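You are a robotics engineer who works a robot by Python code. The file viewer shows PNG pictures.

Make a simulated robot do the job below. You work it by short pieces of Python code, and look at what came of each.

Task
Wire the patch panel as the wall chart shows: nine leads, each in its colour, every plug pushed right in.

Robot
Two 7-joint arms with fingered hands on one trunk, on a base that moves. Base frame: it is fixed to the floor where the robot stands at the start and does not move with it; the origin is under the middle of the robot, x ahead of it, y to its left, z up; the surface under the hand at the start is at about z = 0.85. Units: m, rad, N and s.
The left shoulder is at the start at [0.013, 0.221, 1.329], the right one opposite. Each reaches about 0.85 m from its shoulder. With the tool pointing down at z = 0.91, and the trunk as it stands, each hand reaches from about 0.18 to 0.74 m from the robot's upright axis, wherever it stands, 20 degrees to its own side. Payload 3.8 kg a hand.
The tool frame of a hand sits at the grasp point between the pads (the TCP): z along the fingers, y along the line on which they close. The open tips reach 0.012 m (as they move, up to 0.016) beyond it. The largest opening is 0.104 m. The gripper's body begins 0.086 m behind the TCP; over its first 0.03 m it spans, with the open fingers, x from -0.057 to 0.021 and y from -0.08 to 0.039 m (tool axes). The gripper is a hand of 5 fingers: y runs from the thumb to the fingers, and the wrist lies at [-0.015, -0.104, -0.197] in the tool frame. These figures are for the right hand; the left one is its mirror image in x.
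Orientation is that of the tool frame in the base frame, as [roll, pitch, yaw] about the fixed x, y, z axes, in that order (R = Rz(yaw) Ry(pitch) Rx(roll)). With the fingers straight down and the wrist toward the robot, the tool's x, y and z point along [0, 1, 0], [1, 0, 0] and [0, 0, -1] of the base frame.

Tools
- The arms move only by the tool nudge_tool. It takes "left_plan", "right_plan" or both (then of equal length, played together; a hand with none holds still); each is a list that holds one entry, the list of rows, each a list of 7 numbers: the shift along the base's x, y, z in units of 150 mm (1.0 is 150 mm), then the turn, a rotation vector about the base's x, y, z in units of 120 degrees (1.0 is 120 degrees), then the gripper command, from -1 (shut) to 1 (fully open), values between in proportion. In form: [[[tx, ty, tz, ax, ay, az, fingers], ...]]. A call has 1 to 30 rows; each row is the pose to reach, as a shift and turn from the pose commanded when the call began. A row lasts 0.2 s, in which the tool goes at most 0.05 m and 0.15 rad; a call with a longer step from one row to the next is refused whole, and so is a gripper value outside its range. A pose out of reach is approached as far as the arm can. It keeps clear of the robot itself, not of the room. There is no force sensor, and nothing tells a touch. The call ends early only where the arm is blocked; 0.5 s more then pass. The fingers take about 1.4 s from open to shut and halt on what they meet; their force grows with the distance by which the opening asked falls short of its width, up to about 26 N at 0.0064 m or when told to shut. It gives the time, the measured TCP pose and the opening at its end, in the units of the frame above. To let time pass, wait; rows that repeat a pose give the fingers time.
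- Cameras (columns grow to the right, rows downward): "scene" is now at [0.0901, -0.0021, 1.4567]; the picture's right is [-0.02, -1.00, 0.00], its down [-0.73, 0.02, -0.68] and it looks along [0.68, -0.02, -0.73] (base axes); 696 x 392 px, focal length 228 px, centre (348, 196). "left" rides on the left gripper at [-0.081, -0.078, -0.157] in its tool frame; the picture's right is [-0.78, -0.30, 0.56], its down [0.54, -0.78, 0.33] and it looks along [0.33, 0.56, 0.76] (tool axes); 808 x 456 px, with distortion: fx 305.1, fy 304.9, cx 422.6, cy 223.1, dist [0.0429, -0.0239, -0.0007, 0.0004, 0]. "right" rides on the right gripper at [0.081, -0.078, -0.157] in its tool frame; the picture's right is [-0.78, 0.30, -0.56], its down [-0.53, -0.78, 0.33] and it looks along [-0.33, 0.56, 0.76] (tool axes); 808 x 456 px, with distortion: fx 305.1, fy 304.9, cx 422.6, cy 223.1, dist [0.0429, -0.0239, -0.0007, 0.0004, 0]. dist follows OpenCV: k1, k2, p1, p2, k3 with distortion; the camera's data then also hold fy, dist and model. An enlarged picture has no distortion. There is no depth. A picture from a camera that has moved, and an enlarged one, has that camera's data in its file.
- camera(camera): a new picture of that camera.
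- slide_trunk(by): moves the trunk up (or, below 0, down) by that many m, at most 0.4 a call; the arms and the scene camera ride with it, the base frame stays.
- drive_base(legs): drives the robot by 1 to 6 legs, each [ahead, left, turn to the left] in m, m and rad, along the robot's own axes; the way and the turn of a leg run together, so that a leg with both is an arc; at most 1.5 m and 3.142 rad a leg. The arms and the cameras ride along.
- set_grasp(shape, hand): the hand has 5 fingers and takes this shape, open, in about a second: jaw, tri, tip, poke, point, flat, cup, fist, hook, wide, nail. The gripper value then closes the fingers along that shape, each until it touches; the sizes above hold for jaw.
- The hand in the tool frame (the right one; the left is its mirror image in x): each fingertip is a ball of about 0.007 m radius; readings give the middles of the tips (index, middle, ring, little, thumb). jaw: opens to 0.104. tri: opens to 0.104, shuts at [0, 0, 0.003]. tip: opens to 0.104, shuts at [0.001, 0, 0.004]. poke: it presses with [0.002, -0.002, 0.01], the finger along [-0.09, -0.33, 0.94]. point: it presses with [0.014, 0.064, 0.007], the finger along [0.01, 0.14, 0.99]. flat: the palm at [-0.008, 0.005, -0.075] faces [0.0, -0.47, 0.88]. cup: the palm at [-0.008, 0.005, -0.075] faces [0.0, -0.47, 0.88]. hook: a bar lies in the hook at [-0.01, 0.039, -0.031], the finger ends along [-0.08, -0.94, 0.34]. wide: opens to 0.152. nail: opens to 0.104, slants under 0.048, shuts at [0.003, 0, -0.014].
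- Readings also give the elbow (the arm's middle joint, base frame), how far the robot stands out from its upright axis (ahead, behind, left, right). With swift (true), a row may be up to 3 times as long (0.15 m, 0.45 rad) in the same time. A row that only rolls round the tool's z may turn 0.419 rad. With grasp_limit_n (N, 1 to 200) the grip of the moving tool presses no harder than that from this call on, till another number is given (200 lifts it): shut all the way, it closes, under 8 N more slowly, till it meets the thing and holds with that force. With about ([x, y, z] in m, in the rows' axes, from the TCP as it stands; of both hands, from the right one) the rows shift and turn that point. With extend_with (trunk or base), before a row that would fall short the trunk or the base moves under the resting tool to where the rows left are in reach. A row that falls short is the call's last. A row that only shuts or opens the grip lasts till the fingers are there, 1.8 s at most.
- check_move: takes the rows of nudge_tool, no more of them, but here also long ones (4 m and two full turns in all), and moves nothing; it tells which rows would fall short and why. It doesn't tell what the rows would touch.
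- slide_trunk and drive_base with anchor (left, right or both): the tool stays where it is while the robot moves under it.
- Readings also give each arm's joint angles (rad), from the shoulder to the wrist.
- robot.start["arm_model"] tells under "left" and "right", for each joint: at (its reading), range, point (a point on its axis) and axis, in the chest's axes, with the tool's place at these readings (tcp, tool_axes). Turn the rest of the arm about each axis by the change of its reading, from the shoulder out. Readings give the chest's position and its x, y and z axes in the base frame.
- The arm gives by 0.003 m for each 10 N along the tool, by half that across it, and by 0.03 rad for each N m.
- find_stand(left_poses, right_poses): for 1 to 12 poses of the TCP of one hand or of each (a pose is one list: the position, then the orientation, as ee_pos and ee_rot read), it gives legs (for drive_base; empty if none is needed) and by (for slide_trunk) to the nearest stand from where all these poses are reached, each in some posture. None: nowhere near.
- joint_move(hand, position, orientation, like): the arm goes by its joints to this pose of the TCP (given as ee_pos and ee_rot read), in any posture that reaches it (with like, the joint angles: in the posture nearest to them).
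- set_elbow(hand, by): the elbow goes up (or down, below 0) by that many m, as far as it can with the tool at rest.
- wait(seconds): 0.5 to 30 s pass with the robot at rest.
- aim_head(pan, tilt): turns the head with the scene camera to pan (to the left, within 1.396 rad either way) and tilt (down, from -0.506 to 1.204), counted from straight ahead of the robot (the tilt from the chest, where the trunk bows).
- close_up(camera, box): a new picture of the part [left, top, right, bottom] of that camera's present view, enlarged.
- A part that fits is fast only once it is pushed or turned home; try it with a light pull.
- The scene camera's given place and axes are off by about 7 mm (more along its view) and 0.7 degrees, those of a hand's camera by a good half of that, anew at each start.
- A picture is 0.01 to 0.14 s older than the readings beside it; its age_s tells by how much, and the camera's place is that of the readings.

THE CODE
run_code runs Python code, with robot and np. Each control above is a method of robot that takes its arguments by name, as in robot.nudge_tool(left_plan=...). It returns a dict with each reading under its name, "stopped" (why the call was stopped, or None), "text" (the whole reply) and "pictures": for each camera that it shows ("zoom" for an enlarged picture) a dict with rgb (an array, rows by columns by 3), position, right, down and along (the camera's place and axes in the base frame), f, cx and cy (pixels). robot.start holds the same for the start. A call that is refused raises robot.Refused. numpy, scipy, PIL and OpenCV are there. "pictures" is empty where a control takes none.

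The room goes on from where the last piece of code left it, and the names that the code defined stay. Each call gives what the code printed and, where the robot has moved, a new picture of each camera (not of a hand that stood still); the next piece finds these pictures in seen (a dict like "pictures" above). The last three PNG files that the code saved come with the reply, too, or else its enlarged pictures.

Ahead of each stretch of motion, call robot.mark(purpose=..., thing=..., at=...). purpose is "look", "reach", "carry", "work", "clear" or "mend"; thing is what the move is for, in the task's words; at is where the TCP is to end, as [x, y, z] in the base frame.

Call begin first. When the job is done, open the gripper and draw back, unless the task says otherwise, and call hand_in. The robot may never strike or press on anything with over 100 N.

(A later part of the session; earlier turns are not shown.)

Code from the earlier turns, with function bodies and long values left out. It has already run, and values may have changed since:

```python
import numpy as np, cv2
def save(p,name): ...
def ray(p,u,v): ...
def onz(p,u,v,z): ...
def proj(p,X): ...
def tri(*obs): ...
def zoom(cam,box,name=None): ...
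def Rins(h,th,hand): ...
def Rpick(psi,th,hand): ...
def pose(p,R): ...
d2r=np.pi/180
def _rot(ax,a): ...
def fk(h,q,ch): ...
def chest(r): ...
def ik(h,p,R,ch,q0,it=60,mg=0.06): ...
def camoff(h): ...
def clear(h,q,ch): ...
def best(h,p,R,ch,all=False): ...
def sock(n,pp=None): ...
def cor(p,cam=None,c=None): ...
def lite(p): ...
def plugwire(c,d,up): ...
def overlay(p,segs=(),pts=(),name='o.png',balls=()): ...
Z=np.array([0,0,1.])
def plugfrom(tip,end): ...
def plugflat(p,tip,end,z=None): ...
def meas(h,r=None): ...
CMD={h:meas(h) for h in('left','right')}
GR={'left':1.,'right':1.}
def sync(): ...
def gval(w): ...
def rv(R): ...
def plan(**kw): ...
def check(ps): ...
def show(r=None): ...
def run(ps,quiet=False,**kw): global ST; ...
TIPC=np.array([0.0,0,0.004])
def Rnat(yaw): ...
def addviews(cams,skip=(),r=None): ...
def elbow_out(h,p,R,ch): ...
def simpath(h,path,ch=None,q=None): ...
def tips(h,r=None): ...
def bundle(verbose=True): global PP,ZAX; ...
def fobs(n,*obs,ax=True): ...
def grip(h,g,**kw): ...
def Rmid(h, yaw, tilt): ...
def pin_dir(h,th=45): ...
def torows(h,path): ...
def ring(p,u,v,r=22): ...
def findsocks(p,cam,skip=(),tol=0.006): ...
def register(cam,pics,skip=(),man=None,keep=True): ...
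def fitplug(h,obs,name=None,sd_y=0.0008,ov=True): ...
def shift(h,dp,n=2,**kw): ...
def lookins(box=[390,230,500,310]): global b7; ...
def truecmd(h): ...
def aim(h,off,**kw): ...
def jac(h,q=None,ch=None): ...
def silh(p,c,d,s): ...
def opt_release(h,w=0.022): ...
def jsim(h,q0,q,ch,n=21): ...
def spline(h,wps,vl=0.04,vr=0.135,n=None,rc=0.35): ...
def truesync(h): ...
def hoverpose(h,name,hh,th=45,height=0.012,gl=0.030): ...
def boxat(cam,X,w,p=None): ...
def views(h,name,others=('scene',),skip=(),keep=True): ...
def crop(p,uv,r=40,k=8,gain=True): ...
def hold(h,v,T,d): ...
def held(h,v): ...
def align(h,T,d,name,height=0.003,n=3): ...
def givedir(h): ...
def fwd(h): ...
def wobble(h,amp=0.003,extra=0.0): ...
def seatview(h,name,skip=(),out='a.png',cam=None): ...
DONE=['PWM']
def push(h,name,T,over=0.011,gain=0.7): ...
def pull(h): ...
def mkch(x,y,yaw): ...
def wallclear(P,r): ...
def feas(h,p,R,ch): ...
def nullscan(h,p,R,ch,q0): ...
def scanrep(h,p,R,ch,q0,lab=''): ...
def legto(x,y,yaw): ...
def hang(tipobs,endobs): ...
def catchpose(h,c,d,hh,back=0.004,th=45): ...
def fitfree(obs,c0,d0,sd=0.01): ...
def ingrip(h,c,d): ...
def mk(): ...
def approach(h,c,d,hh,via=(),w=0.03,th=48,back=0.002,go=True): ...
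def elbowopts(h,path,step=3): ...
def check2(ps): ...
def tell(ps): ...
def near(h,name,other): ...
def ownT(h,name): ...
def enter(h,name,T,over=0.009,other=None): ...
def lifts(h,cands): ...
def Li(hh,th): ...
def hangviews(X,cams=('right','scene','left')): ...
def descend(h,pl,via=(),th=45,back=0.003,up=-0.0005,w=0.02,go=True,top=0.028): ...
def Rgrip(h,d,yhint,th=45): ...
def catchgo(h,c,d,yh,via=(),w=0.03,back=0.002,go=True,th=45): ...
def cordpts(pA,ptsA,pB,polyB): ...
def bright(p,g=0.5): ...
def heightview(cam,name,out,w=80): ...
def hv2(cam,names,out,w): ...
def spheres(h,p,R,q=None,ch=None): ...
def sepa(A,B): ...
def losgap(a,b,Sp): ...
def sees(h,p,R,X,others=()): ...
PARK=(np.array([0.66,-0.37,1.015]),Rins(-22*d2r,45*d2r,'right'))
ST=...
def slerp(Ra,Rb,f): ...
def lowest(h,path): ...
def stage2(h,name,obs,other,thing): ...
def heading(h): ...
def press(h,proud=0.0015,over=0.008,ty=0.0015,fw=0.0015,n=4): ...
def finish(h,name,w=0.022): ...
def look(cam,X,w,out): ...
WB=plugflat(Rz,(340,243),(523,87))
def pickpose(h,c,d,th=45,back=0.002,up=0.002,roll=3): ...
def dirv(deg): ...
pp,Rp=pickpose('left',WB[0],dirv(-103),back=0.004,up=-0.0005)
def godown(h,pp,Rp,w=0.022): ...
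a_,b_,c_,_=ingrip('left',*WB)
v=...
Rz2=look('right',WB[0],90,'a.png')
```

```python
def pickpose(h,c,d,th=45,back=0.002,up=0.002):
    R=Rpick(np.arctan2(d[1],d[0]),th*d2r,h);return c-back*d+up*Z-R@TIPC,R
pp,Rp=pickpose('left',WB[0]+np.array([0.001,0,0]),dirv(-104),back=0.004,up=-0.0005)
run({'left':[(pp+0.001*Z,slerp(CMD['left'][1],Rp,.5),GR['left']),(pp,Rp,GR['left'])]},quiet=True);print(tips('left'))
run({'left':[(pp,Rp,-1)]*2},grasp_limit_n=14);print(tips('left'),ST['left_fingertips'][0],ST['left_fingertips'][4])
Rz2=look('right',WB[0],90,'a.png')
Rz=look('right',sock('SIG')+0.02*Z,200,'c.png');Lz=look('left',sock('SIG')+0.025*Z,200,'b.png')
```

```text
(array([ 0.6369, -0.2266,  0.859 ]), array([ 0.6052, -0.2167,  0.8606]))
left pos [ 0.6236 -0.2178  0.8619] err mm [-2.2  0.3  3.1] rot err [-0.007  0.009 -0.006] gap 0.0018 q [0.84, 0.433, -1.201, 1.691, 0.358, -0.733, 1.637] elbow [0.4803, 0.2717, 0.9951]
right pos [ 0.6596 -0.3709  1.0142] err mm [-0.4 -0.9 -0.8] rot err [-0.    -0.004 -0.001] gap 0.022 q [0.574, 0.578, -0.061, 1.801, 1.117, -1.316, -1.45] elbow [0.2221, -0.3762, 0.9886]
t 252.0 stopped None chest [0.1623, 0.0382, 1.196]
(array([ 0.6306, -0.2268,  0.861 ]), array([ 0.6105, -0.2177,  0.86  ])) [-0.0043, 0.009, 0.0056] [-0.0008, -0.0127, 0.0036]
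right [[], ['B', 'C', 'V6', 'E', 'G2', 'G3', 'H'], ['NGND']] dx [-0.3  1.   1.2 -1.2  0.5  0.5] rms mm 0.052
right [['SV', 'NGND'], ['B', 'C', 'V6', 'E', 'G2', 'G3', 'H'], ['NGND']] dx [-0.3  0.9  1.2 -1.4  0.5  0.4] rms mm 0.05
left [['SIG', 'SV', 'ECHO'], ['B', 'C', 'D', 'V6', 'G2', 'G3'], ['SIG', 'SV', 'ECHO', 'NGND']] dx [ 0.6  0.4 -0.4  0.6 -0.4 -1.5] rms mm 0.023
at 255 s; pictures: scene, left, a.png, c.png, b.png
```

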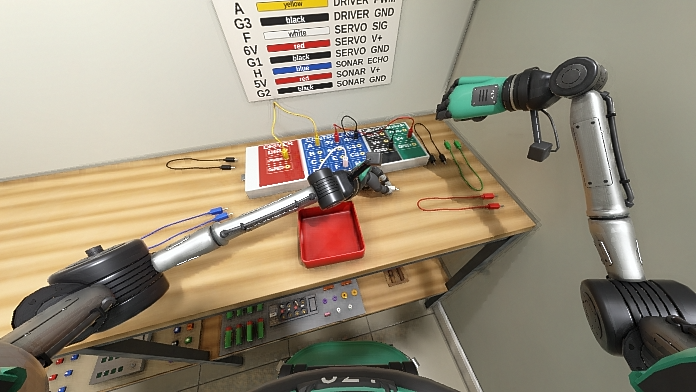

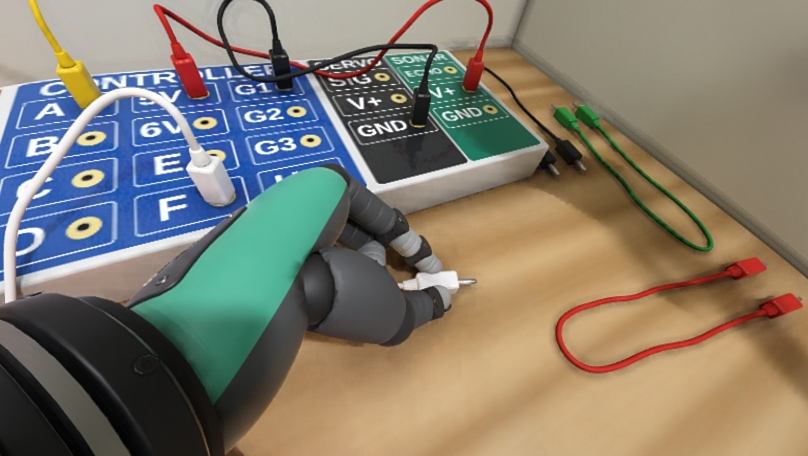

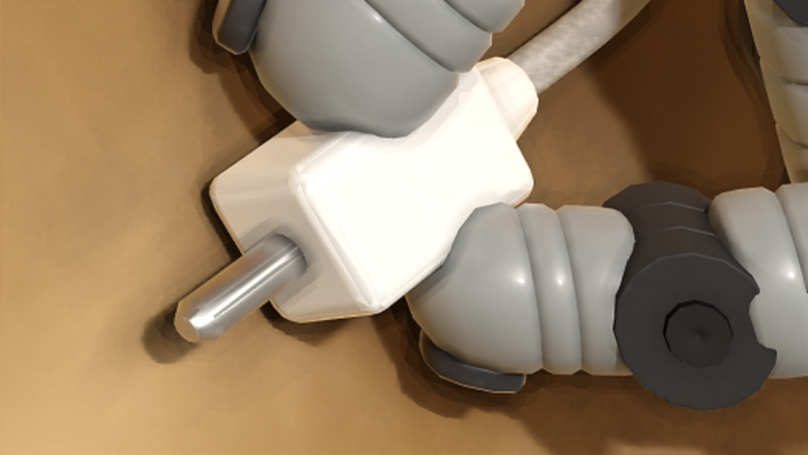

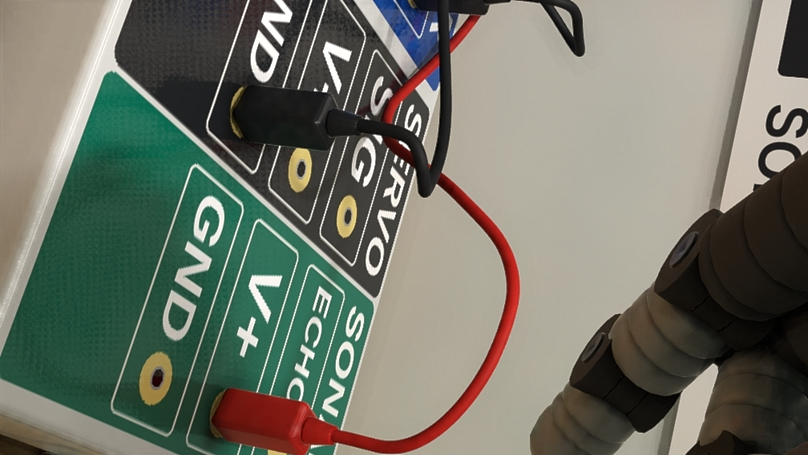

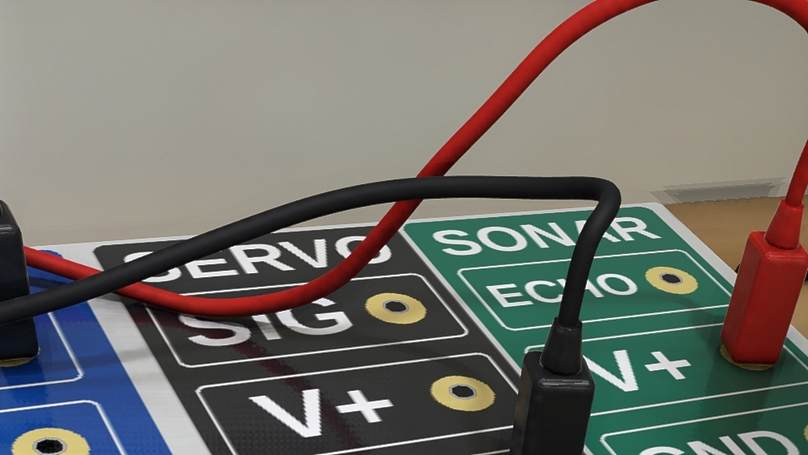

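```python
full=robot.camera(camera='right')['pictures']['right'];save(full,'c.png')
p=zoom('right',boxat('right',np.array([0.655,-0.17,0.875]),170,full));save(bright(p,.7),'a.png')
v=cor(zoom('left',[360,230,495,330]),'left');overlay(v,balls=[(t,.007) for t in tips('left')],name='b.png')
```

```text
at 259 s; pictures: c.png, a.png, b.png
```

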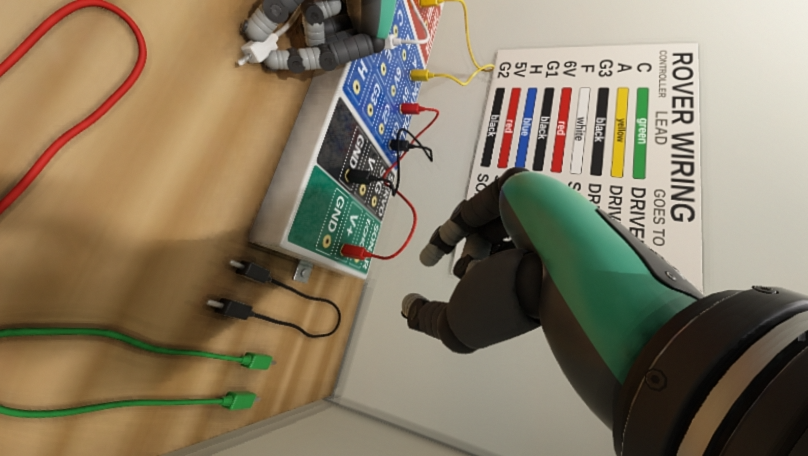

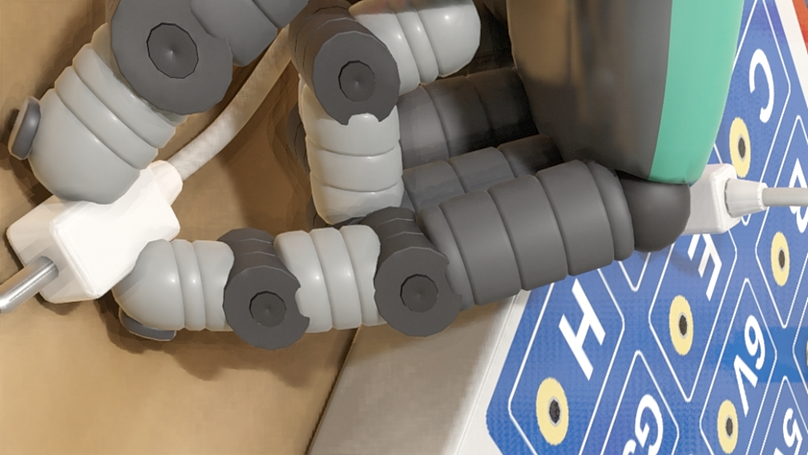

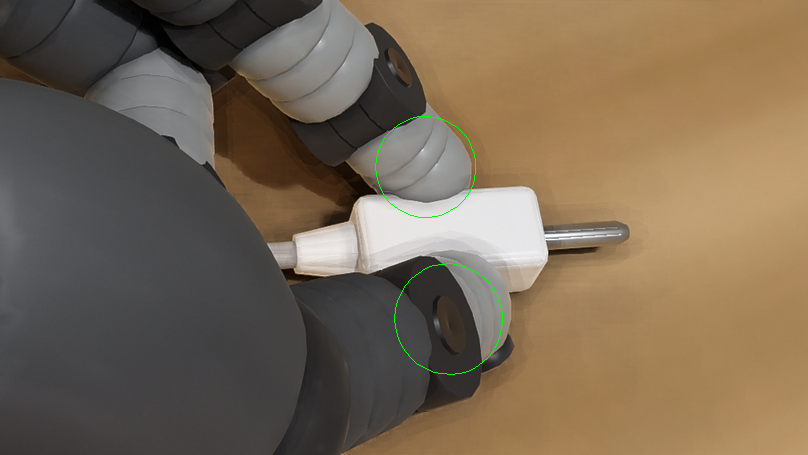

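```python
grip('left',gval(0.019),quiet=True);truesync('left')
Rz2=look('right',WB[0],90,'a.png');Lz2=look('left',WB[0],135,'b.png')
```

```text
right [[], ['B', 'C', 'V6', 'E', 'G2', 'G3', 'H'], ['NGND']] dx [-0.3  0.9  1.1 -1.5  0.5  0.4] rms mm 0.048
left [[], ['B', 'C', 'D', 'V6', 'G2', 'G3'], ['SIG', 'SV', 'ECHO', 'NGND']] dx [-0.1  1.4 -0.   0.6 -0.3  0.2] rms mm 0.029
at 263 s; pictures: scene, left, a.png, b.png
```

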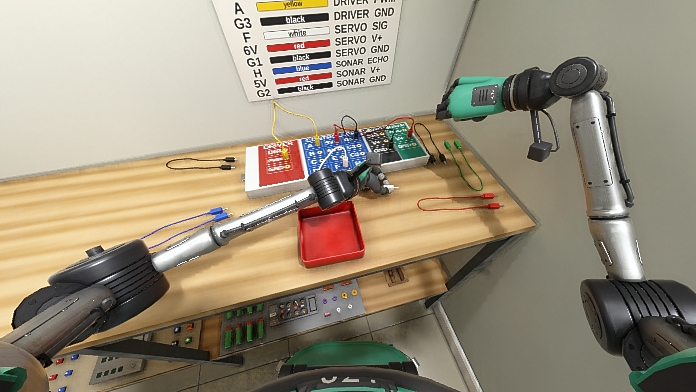

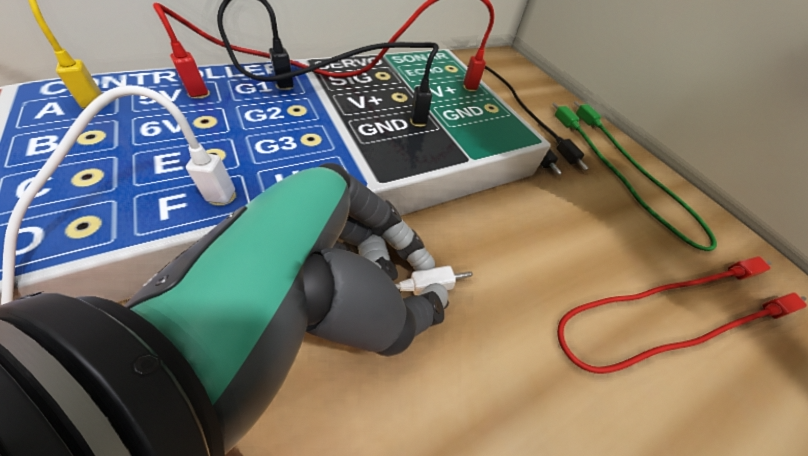

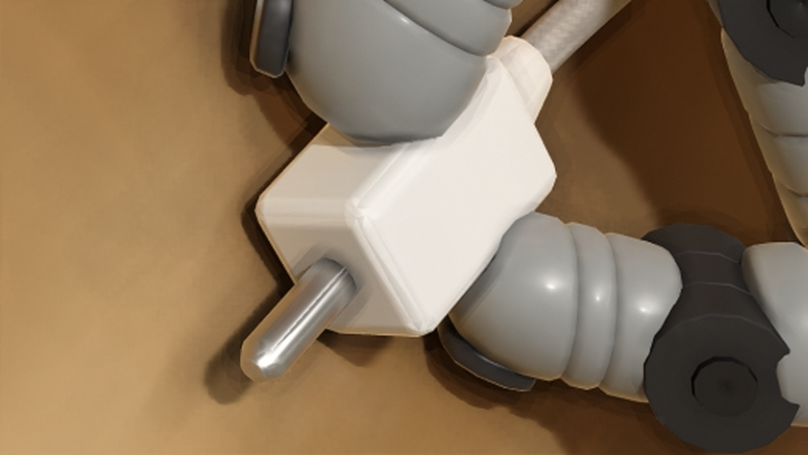

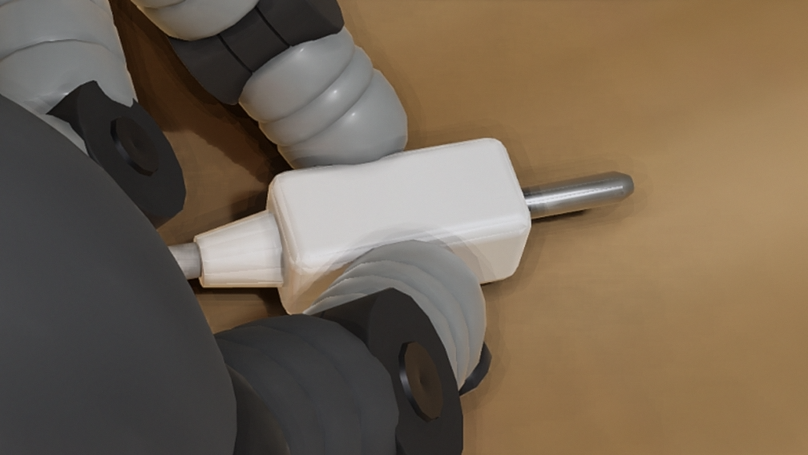

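```python
WB=plugflat(Lz2,(633,184),(198,262));print(tri((Lz2,633,184),(Rz2,258,368)))
pp,Rp=pickpose('left',WB[0],dirv(-104),th=52,back=0.004,up=0.0)
g=gval(0.022)
run({'left':[(pp+0.005*Z,slerp(CMD['left'][1],Rp,.6),g),(pp+0.004*Z,Rp,g),(pp+0.0015*Z,Rp,g),(pp,Rp,g)]});print(tips('left'))
Rz2=look('right',WB[0],90,'a.png');overlay(Rz2,plugwire(*WB,Z),balls=[(t,.007) for t in tips('left')],name='a.png')
```

```text
centre [ 0.623  -0.2234  0.8564] heading -106.2 len 0.0489
(array([ 0.6148, -0.2485,  0.8586]), [0.0001, 0.0001])
left pos [ 0.6237 -0.2176  0.8622] err mm [-0.9 -0.5  2.6] rot err [-0.006  0.005 -0.004] gap 0.0247 q [0.894, 0.398, -1.225, 1.689, 0.37, -0.874, 1.595] elbow [0.4911, 0.2587, 1.0064]
right pos [ 0.6595 -0.3707  1.0142] err mm [-0.5 -0.7 -0.8] rot err [-0.    -0.004 -0.001] gap 0.022 q [0.574, 0.578, -0.061, 1.801, 1.117, -1.316, -1.45] elbow [0.2221, -0.3762, 0.9886]
t 264.2 stopped None chest [0.1632, 0.0382, 1.1975]
(array([ 0.6398, -0.2249,  0.8584]), array([ 0.6038, -0.216 ,  0.8602]))
right [[], ['B', 'V6', 'E', 'G2', 'G3', 'H'], ['NGND']] dx [-0.2  0.8  1.3 -1.7  0.5  0.2] rms mm 0.036
at 264 s; pictures: scene, left, a.png
```

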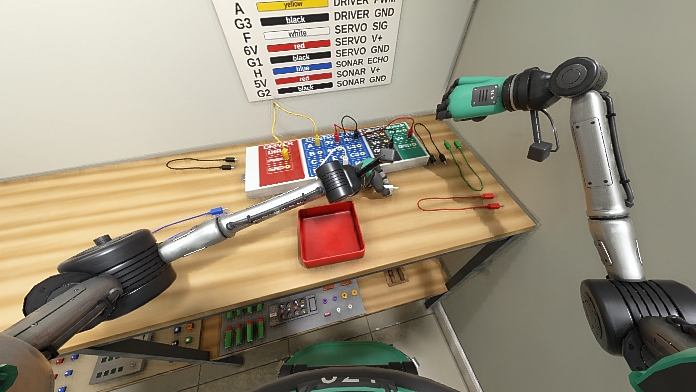

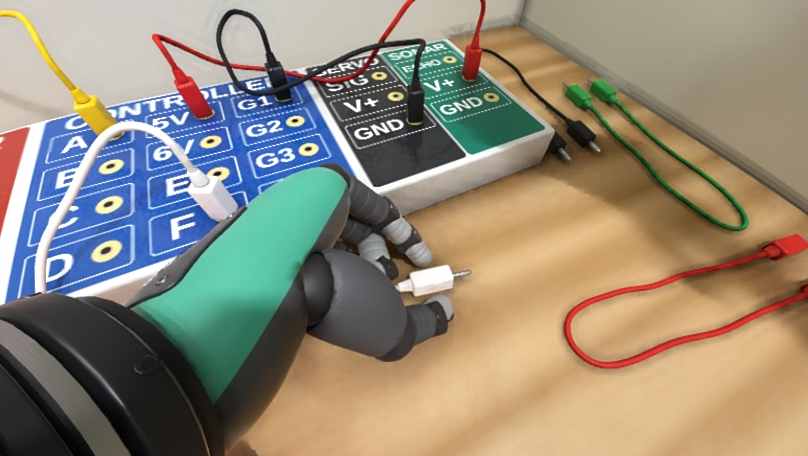

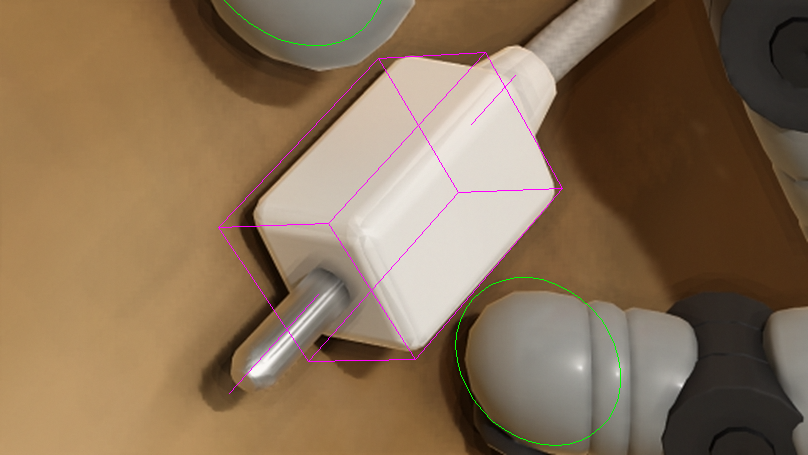

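```python
print('SIG',sock('SIG'),'SV',sock('SV'))
red=cordpts(Lz,[(130,290),(220,307),(310,292),(360,255),(410,195),(470,130),(540,58),(620,5)],Rz,[(478,15),(440,58),(405,90),(390,115),(392,140),(410,158),(445,182),(490,220),(510,260),(512,310),(490,375),(450,420),(400,445),(335,437)])
blk=cordpts(Lz,[(100,285),(200,243),(300,205),(400,188),(500,186),(580,186),(610,195),(590,240),(570,315)],Rz,[(445,0),(446,80),(442,150),(432,185),(424,188),(420,160),(408,137),(360,123)])
```

```text
SIG [ 0.8067 -0.2802  0.8858] SV [ 0.7717 -0.2781  0.8858]
(130, 290) [[0.8221, -0.2258, 0.8888], [0.8548, -0.2358, 0.8711]]
(220, 307) [[0.8135, -0.2419, 0.8877]]
(310, 292) [[0.783, -0.2484, 0.9054], [0.7938, -0.2534, 0.8993]]
(360, 255) [[0.7609, -0.2475, 0.9231], [0.7903, -0.2625, 0.9075]]
(410, 195) [[0.737, -0.2432, 0.944], [0.785, -0.2699, 0.9205], [0.9093, -0.3389, 0.86]]
(470, 130) [[0.7787, -0.2779, 0.9341], [0.8814, -0.3405, 0.889]]
(540, 58) [[0.7721, -0.2867, 0.9476], [0.8427, -0.334, 0.9204]]
(620, 5) [[0.7671, -0.2982, 0.9571], [0.803, -0.3249, 0.9447]]
(100, 285) [[0.7909, -0.211, 0.9075], [0.8605, -0.2306, 0.8703]]
(200, 243) [[0.7908, -0.2301, 0.9128], [0.8349, -0.2463, 0.8903]]
(300, 205) [[0.7932, -0.251, 0.9166], [0.8196, -0.263, 0.9038]]
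(400, 188) [[0.7793, -0.2646, 0.9246]]
(500, 186) [[0.7555, -0.2709, 0.9349], [0.7627, -0.2754, 0.9317], [0.7686, -0.2792, 0.9286]]
(580, 186) [[0.7377, -0.2745, 0.9424], [0.7464, -0.2807, 0.9387], [0.7522, -0.2852, 0.9353]]
(610, 195) [[0.7264, -0.2721, 0.9462], [0.7445, -0.286, 0.9371]]
(590, 240) [[0.71, -0.2575, 0.9486], [0.7371, -0.2779, 0.9338]]
(570, 315) [[0.7364, -0.2759, 0.9216]]
at 264 s; pictures: none, as the robot has not moved
```

```python
pl,Rl=CMD['left'];ph,Rh=hoverpose('left','SIG',-5,th=52,gl=0.031)
wl=[(pl+0.04*Z,Rl,None),([0.66,-0.215,0.98],slerp(Rl,Rh,0.55),None),([0.745,-0.25,1.0],slerp(Rl,Rh,0.92),None),(ph+0.055*Z,Rh,None),(ph,Rh,None)]
ps=plan(left=wl,vl=0.035);ps['left']=[(p,R,-1) for p,R,_ in [(pl,Rl,-1),(pl+0.002*Z,Rl,-1)]+ps['left']]
ok=tell(ps);print(lowest('left',ps['left']));print(min(float(sepa(spheres('left',*a[:2]),spheres('right',*PARK))) for a in ps['left']))
if ok:
    grip('left',-1,grasp_limit_n=14,quiet=True);print(ST['left_fingertips'][0],ST['left_fingertips'][4])
    robot.mark(purpose='carry',thing='white lead to SERVO SIG',at=list(map(float,ph)))
    run(ps);print(ST['left_fingertips'][0],ST['left_fingertips'][4])
    vo,v2=views('left','SIG',others=('right',),skip=DONE)
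```

```text
every row is in reach
left 22 rows | sim err 0.000 clear 0.078 at 21 [0.5327 0.1269 1.1434] end q [ 1.51  0.   -1.76  0.92  0.71 -0.44 -0.14] elbow [0.5327 0.1269 1.1434]
[-0.003, -0.001, 0.014, 0.039, 0.05, 0.055, 0.068, 0.077, 0.086, 0.095, 0.104, 0.084, 0.083, 0.087, 0.09, 0.095, 0.099, 0.1, 0.096, 0.081, 0.052, 0.035]
0.05373128733578324
[-0.001, 0.0112, 0.0024] [-0.0018, -0.0112, 0.0011]
left pos [ 0.8033 -0.2812  0.932 ] err mm [-0.3 -1.3  0.7] rot err [0.004 0.009 0.006] gap 0.013 q [1.51, 0.007, -1.747, 0.93, 0.717, -0.461, -0.147] elbow [0.5319, 0.1261, 1.1404]
right pos [ 0.6596 -0.3695  1.014 ] err mm [-0.4  0.5 -1. ] rot err [ 0.    -0.002 -0.002] gap 0.022 q [0.574, 0.578, -0.061, 1.801, 1.117, -1.316, -1.45] elbow [0.2221, -0.3762, 0.9886]
t 269.8 stopped None chest [0.1637, 0.0377, 1.1977]
[-0.0009, 0.0123, 0.0028] [-0.0028, -0.0109, 0.0015]
left [[], ['ECHO', 'NGND'], ['G2', 'H', 'SV']] dx [ 0.3 -0.1 -0.   0.9 -0.6  0.4] rms mm 0.102
right [['SIG', 'SV'], ['B', 'V6', 'E', 'G2', 'H', 'SIG', 'SV']] dx [-0.3  0.8  0.9 -2.   0.2  0.2] rms mm 0.057
at 270 s; pictures: scene, left, a.png, b.png
```

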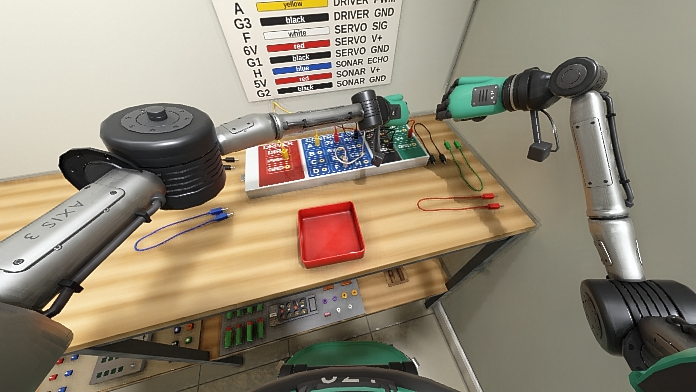

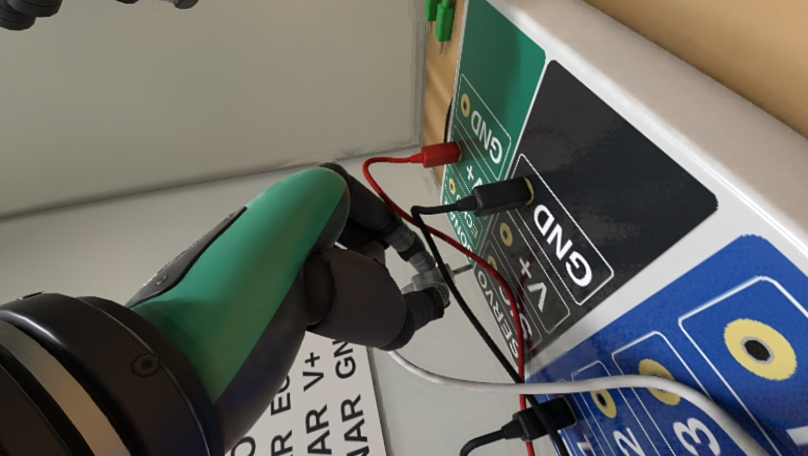

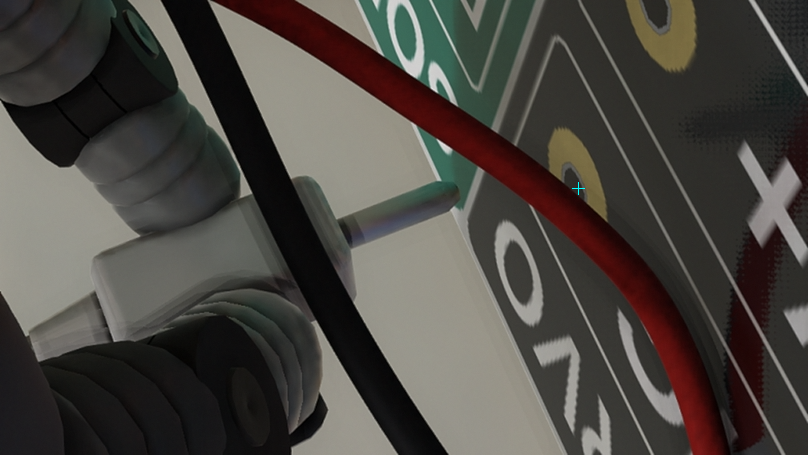

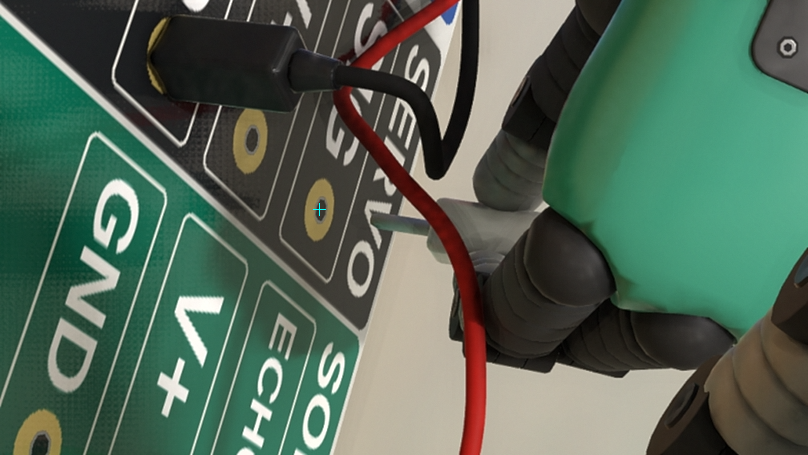

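```python
T,d,vo,v2=stage2('left','SIG',[(vo,0,(458,192)),(vo,.048,(36,351)),(vo,None,(347,232)),(v2,0,(370,218)),(v2,None,(430,227))],'right','white plug into SERVO SIG')
```

```text
tip [ 0.8029 -0.2816  0.8999] dir [-0.16   -0.0173 -0.987 ] tilt deg 9.3 | tool tip [-0.0253  0.0005  0.0197] dir [-0.8703  0.0331  0.4914] grip from tip 0.0291 off 0.0012 0.0036 res [ 0.8 -0.6 -1.  -0.3  0.4  0.6 -0.2 -0.6  0.9  1.4  0.9  0.9]
offset mm [-3.82 -1.36 14.07]
lag [-0.0004 -0.     -0.0022]
left pos [ 0.8016 -0.2795  0.9237] err mm [-0.4  0.9  3.1] rot err [0.002 0.009 0.007] gap 0.0124 q [1.426, 0.014, -1.71, 0.977, 0.304, -0.511, 0.047] elbow [0.5299, 0.1313, 1.1208]
right pos [ 0.6597 -0.3693  1.0139] err mm [-0.3  0.7 -1.1] rot err [ 0.    -0.002 -0.002] gap 0.022 q [0.574, 0.578, -0.061, 1.801, 1.117, -1.316, -1.45] elbow [0.2221, -0.3762, 0.9886]
t 270.7 stopped None chest [0.1637, 0.0378, 1.1976]
left [[], ['ECHO'], ['H']] dx [-1.   0.6  0.5  1.1  0.5  0.8] rms mm 0.018
right [['SV'], ['B', 'V6', 'E', 'G2', 'H', 'SV']] dx [-0.4  0.8  0.9 -1.8  0.8  0.2] rms mm 0.041
offset [-0.41 -0.15  6.16] dir [-0.0019  0.0009 -1.    ]
at 271 s; pictures: scene, left, a.png, b.png
```

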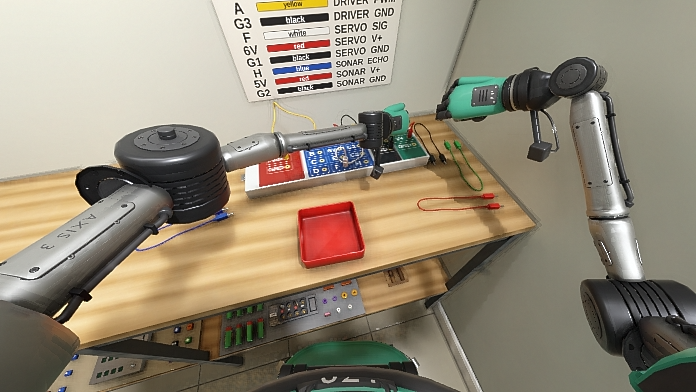

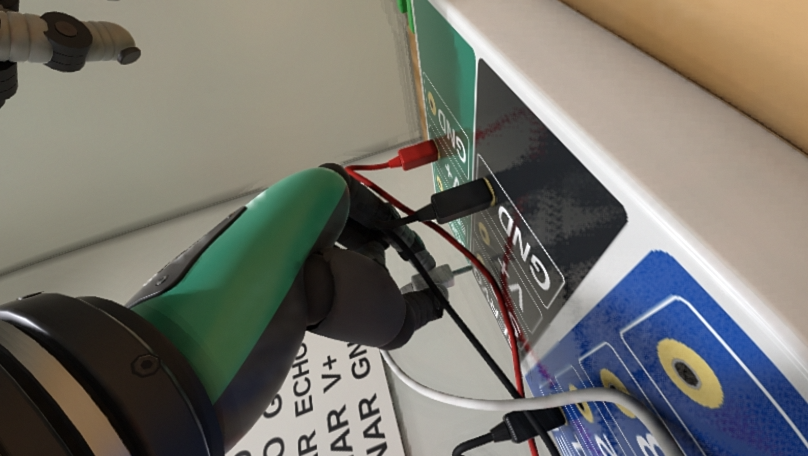

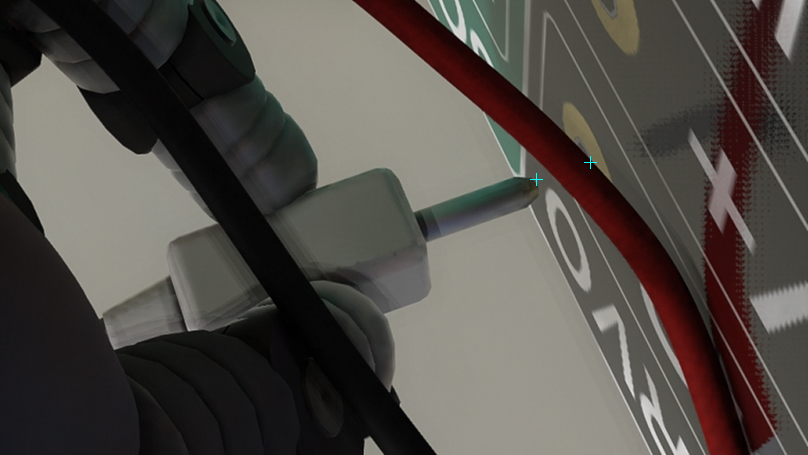

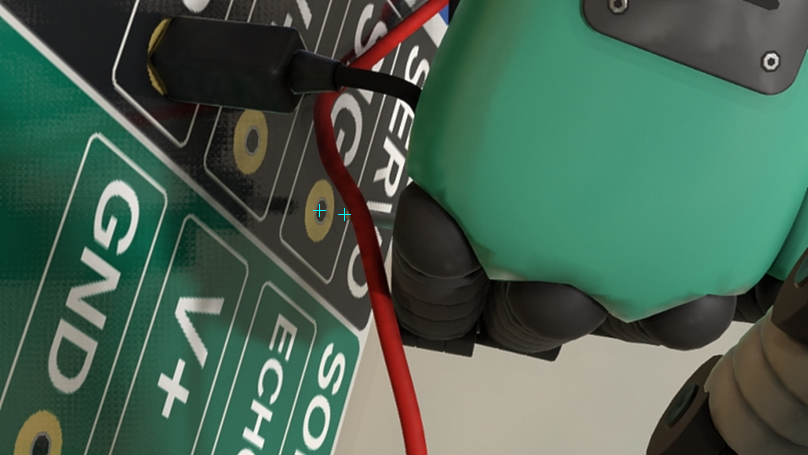

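```python
T,d=fitplug('left',[(vo,0,(539,189)),(vo,.048,(107,332)),(vo,None,(420,226)),(v2,None,(385,222))],name='SIG',ov=False);hold('left',vo,T,d)
def slidein(h,name,T,depth=0.0105):
    e=T-sock(name);truesync(h);p0,R_=CMD[h];lat=-0.9*np.array([e[0],e[1],0])
    p1=p0+lat-(e[2]+0.001)*Z;end=p0+lat-(e[2]+depth)*Z
    return run({h:[(p0+lat-0.4*e[2]*Z,R_,-1),(p1,R_,-1),((p1+end)/2,R_,-1),(end,R_,-1)]})
if np.hypot(*(T-sock('SIG'))[:2])<0.0022:
    slidein('left','SIG',T,depth=0.0115);print(ST['left_fingertips'][0],ST['left_fingertips'][4])
    va=heightview('left','SIG','a.png',135);vb=heightview('right','SIG','b.png',110);print(((held('left',va)[0]-sock('SIG'))*1e3).round(1))
```

```text
tip [ 0.8082 -0.2803  0.8919] dir [ 0.0577  0.0125 -0.9983] tilt deg 3.4 | tool tip [-0.0244  0.0013  0.0214] dir [-0.8416  0.0157  0.5399] grip from tip 0.0299 off -0.0001 0.0031 res [-0.4 -0.4  0.4 -0.6  0.6  0.2  0.4 -0.1  0.8  0.7]
offset mm [ 1.51 -0.07  6.09]
left pos [ 0.7995 -0.2806  0.9065] err mm [-0.9 -0.5  3.3] rot err [-0.     0.007  0.004] gap 0.0124 q [1.389, -0.007, -1.703, 0.935, 0.253, -0.49, 0.066] elbow [0.5224, 0.1266, 1.1066]
right pos [ 0.6595 -0.3692  1.0139] err mm [-0.5  0.8 -1.1] rot err [ 0.    -0.002 -0.002] gap 0.022 q [0.574, 0.578, -0.061, 1.801, 1.117, -1.316, -1.45] elbow [0.2221, -0.3762, 0.9886]
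t 272.0 stopped None chest [0.1635, 0.0379, 1.1977]
[-0.0012, 0.0091, 0.0029] [0.0008, -0.0084, 0.0011]
left [[], ['H'], []] dx [-0.4  0.8 -0.2 -0.2 -0.1  0.2] rms mm 0.006
right [[], ['B', 'V6', 'E', 'G2', 'H'], ['NGND']] dx [-0.2  0.4  1.2 -2.8  0.2  0.1] rms mm 0.061
[-0.8 -2.2 -9.8]
at 272 s; pictures: scene, left, a.png, b.png
```

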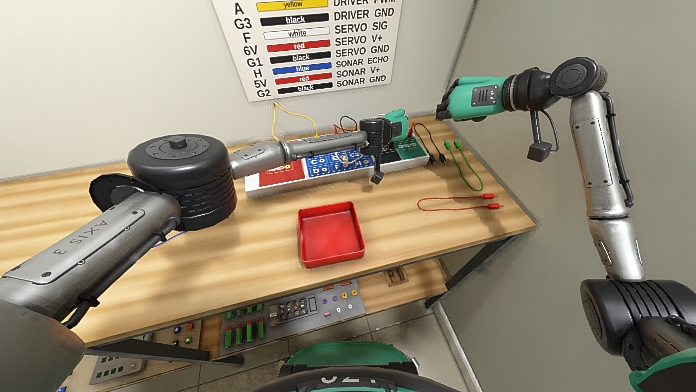

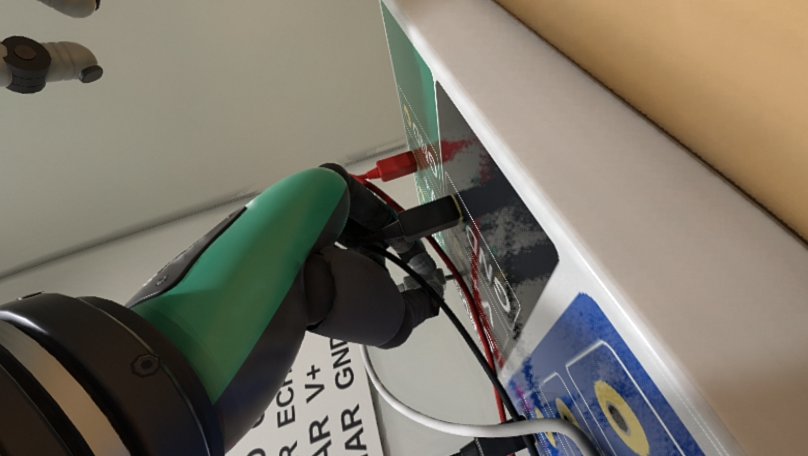

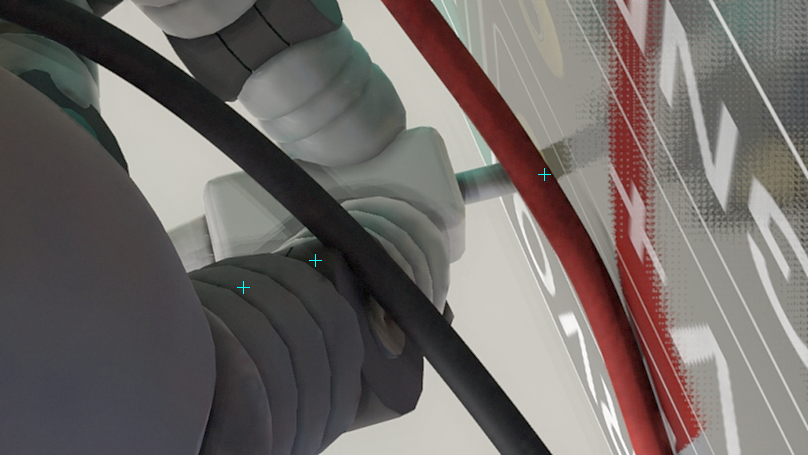

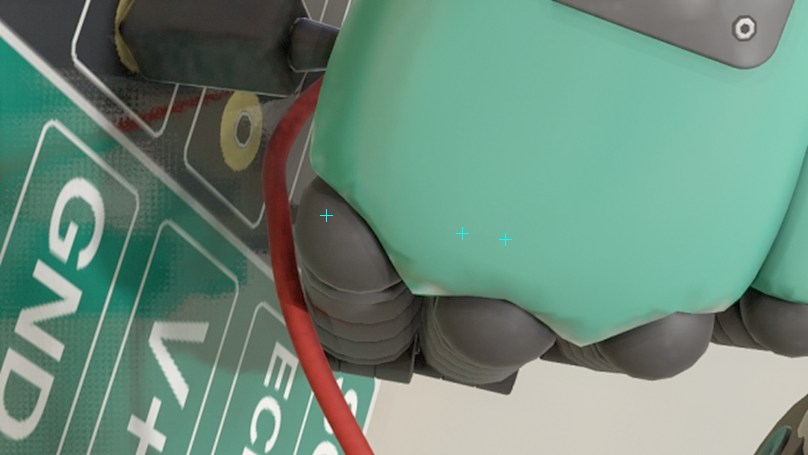

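```python
robot.mark(purpose='mend',thing='white plug in SERVO SIG, grip slid to its corners',at=list(map(float,sock('SIG')+0.03*Z)))
pm,_=meas('left');truesync('left');R_=CMD['left'][1]
run({'left':[(pm-0.0005*Z,R_,gval(0.023))]*3},quiet=True)
va=heightview('left','SIG','a.png',135);vb=heightview('right','SIG','b.png',110);show()
```

```text
left [[], ['H'], []] dx [-0.4 -0.6  0.6  0.2 -0.2 -0. ] rms mm 0.005
right [['SV'], ['B', 'V6', 'E', 'G2', 'H'], ['NGND']] dx [-0.3  0.8  1.2 -1.8  0.5  0.2] rms mm 0.039
left pos [ 0.7987 -0.2822  0.9079] err mm [-0.8 -1.6  1.9] rot err [0.002 0.007 0.007] gap 0.0225 q [1.403, -0.005, -1.733, 0.942, 0.257, -0.492, 0.098] elbow [0.5248, 0.1261, 1.1149]
right pos [ 0.6596 -0.3693  1.0139] err mm [-0.4  0.7 -1.1] rot err [ 0.    -0.002 -0.002] gap 0.022 q [0.571, 0.578, -0.061, 1.799, 1.117, -1.314, -1.452] elbow [0.2233, -0.3793, 0.9894]
t 273.2 stopped None chest [0.164, 0.0383, 1.1974]
at 273 s; pictures: scene, left, a.png, b.png
```

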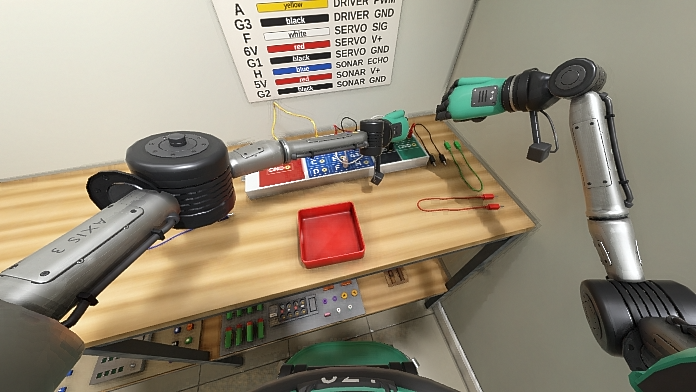

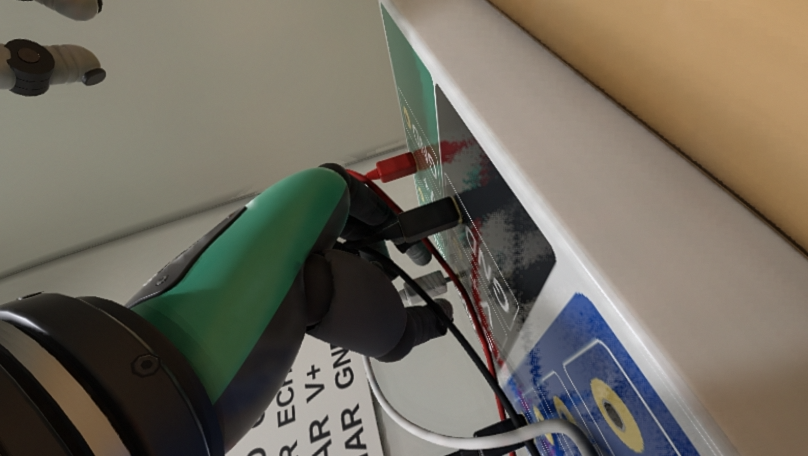

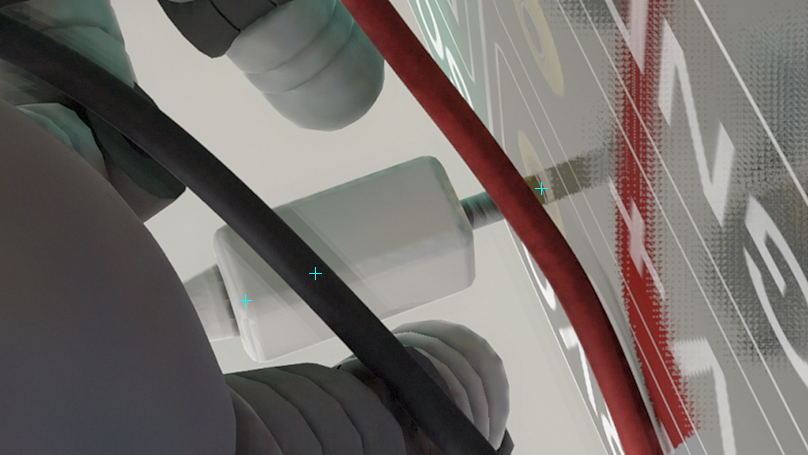

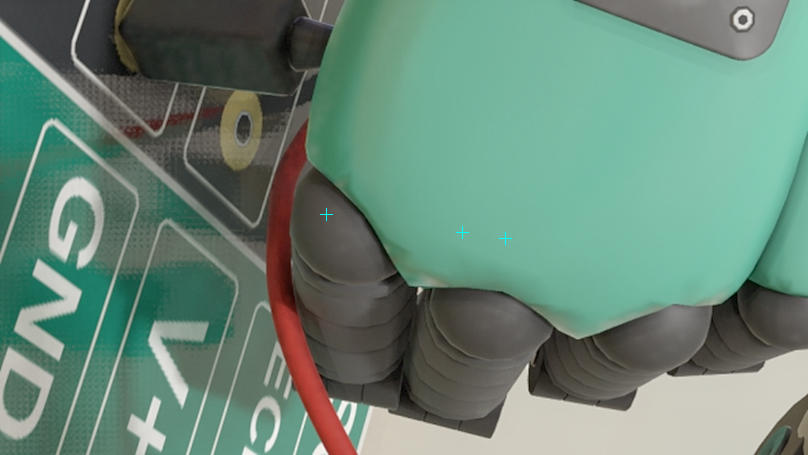

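```python
def flank(h,name,proud,hh,th=45,gl=0.0195,off=(0.0008,0),w=0.023,cams=None):
    truesync(h);R2=Rins(hh*d2r,th*d2r,h);hd=dirv(hh)
    pg=sock(name)+off[0]*hd+off[1]*R2[:,1]+(proud+gl)*Z-R2@TIPC
    ps=plan(**{h:[(pg,R2,gval(w))]},n=2)
    if not tell(ps): return
    run(ps);other='left' if h=='right' else 'right'
    va=heightview(h,name,'a.png',135);vb=heightview(cams or other,name,'b.png',90)
    c_=sock(name)+(proud+0.013)*Z
    for v_,o in((va,'a.png'),(vb,'b.png')): overlay(bright(v_,.7),plugwire(c_,-Z,R2[:,1]),balls=[(t,.007) for t in tips(h)],name=o)
    ingrip(h,c_,-Z);return va,vb
va,vb=flank('left','SIG',0.009,-2,off=(0.0015,0))
```

```text
every row is in reach
left 4 rows | sim err 0.000 clear 0.037 at 0 [0.5268 0.1246 1.1195] end q [ 1.52 -0.07 -1.79  0.78  1.01 -0.45 -0.29] elbow [0.5255 0.1083 1.1465]
left pos [ 0.8048 -0.2805  0.9168] err mm [-0.6 -0.3 -0.4] rot err [0.003 0.002 0.001] gap 0.0225 q [1.484, -0.059, -1.695, 0.789, 0.951, -0.487, -0.333] elbow [0.5253, 0.1107, 1.1396]
right pos [ 0.6597 -0.3694  1.0139] err mm [-0.3  0.6 -1.1] rot err [ 0.    -0.002 -0.002] gap 0.022 q [0.572, 0.578, -0.061, 1.801, 1.117, -1.316, -1.45] elbow [0.224, -0.3776, 0.9893]
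t 274.8 stopped None chest [0.1642, 0.0385, 1.1962]
left [[], ['H'], ['ECHO', 'NGND']] dx [-0.6 -0.6 -0.2  0.3 -0.8  0.2] rms mm 0.014
right [['SV'], ['B', 'V6', 'E', 'G2', 'H'], ['NGND']] dx [-0.4  0.7  1.2 -1.8  1.  -0. ] rms mm 0.059
plug centre from pinch: ahead -0.1, to index 0.5, below 5.9 mm
at 275 s; pictures: scene, left, a.png, b.png
```

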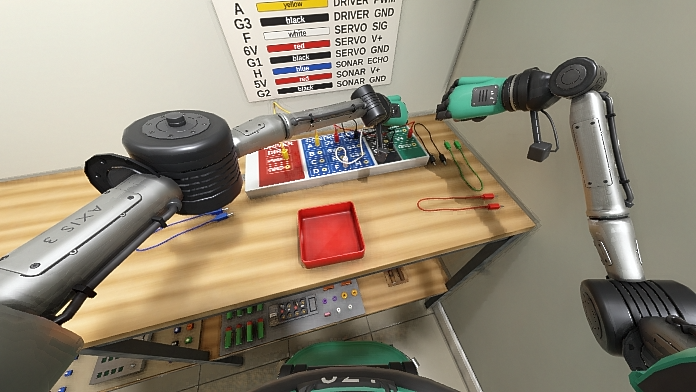

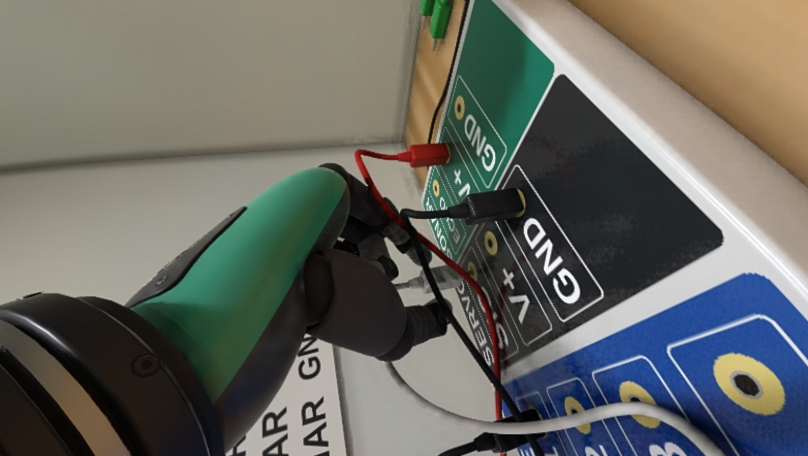

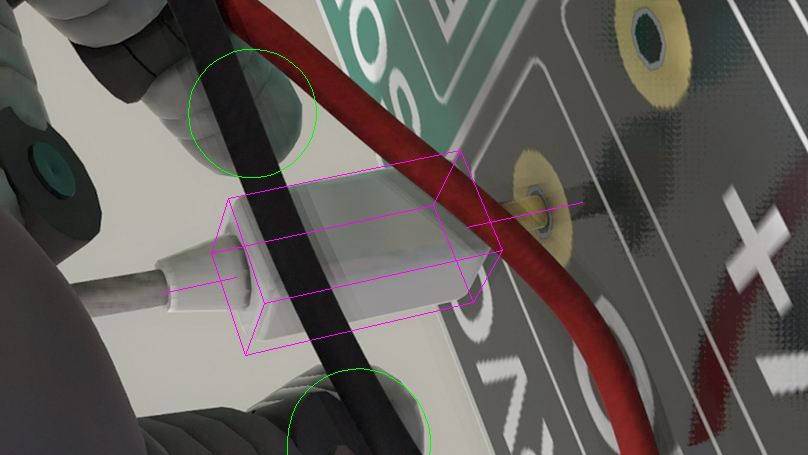

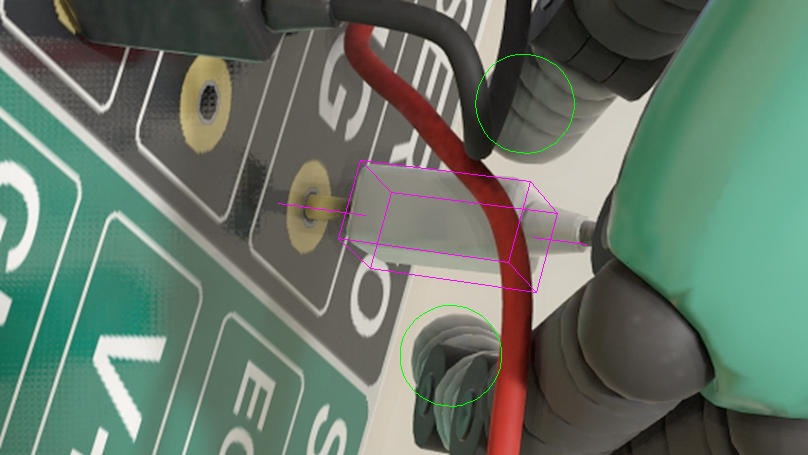

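```python
def seat(h,name,proud,thing,other=None,**kw):
    robot.mark(purpose='work',thing=thing,at=list(map(float,CMD[h][0]-proud*Z)))
    grip(h,-1,grasp_limit_n=15,quiet=True);truesync(h);print(ST[h+'_fingertips'][0],ST[h+'_fingertips'][4])
    press(h,proud=proud,n=5,**kw);print(ST[h+'_fingertips'][0],ST[h+'_fingertips'][4])
    other=other or('left' if h=='right' else 'right')
    return heightview(h,name,'a.png',135),heightview(other,name,'b.png',90)
va,vb=seat('left','SIG',0.009,'white plug into SERVO SIG',fw=0.001)
```

```text
[-0.0012, 0.0089, 0.0044] [0.0, -0.011, 0.0035]
left pos [ 0.8039 -0.2793  0.9049] err mm [-1.2 -2.3  7. ] rot err [-0.004 -0.004  0.002] gap 0.0058 q [1.454, -0.061, -1.696, 0.773, 0.913, -0.456, -0.316] elbow [0.5222, 0.1118, 1.1317]
right pos [ 0.6602 -0.3685  1.0131] err mm [ 0.2  1.5 -1.9] rot err [-0.001 -0.005 -0.002] gap 0.022 q [0.572, 0.578, -0.061, 1.801, 1.117, -1.316, -1.45] elbow [0.2235, -0.3736, 0.99]
t 277.8 stopped None chest [0.1634, 0.0371, 1.1975]
[-0.0008, 0.0107, 0.004] [0.0038, -0.0111, 0.002]
left [[], ['H'], ['ECHO', 'NGND']] dx [-0.6 -0.7  1.2  0.2  1.9  0. ] rms mm 0.05
right [['SV'], ['B', 'V6', 'E', 'G2', 'H'], ['NGND']] dx [-0.6  0.5  0.2 -3.1 -0.1 -0.1] rms mm 0.053
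at 278 s; pictures: scene, left, a.png, b.png
```

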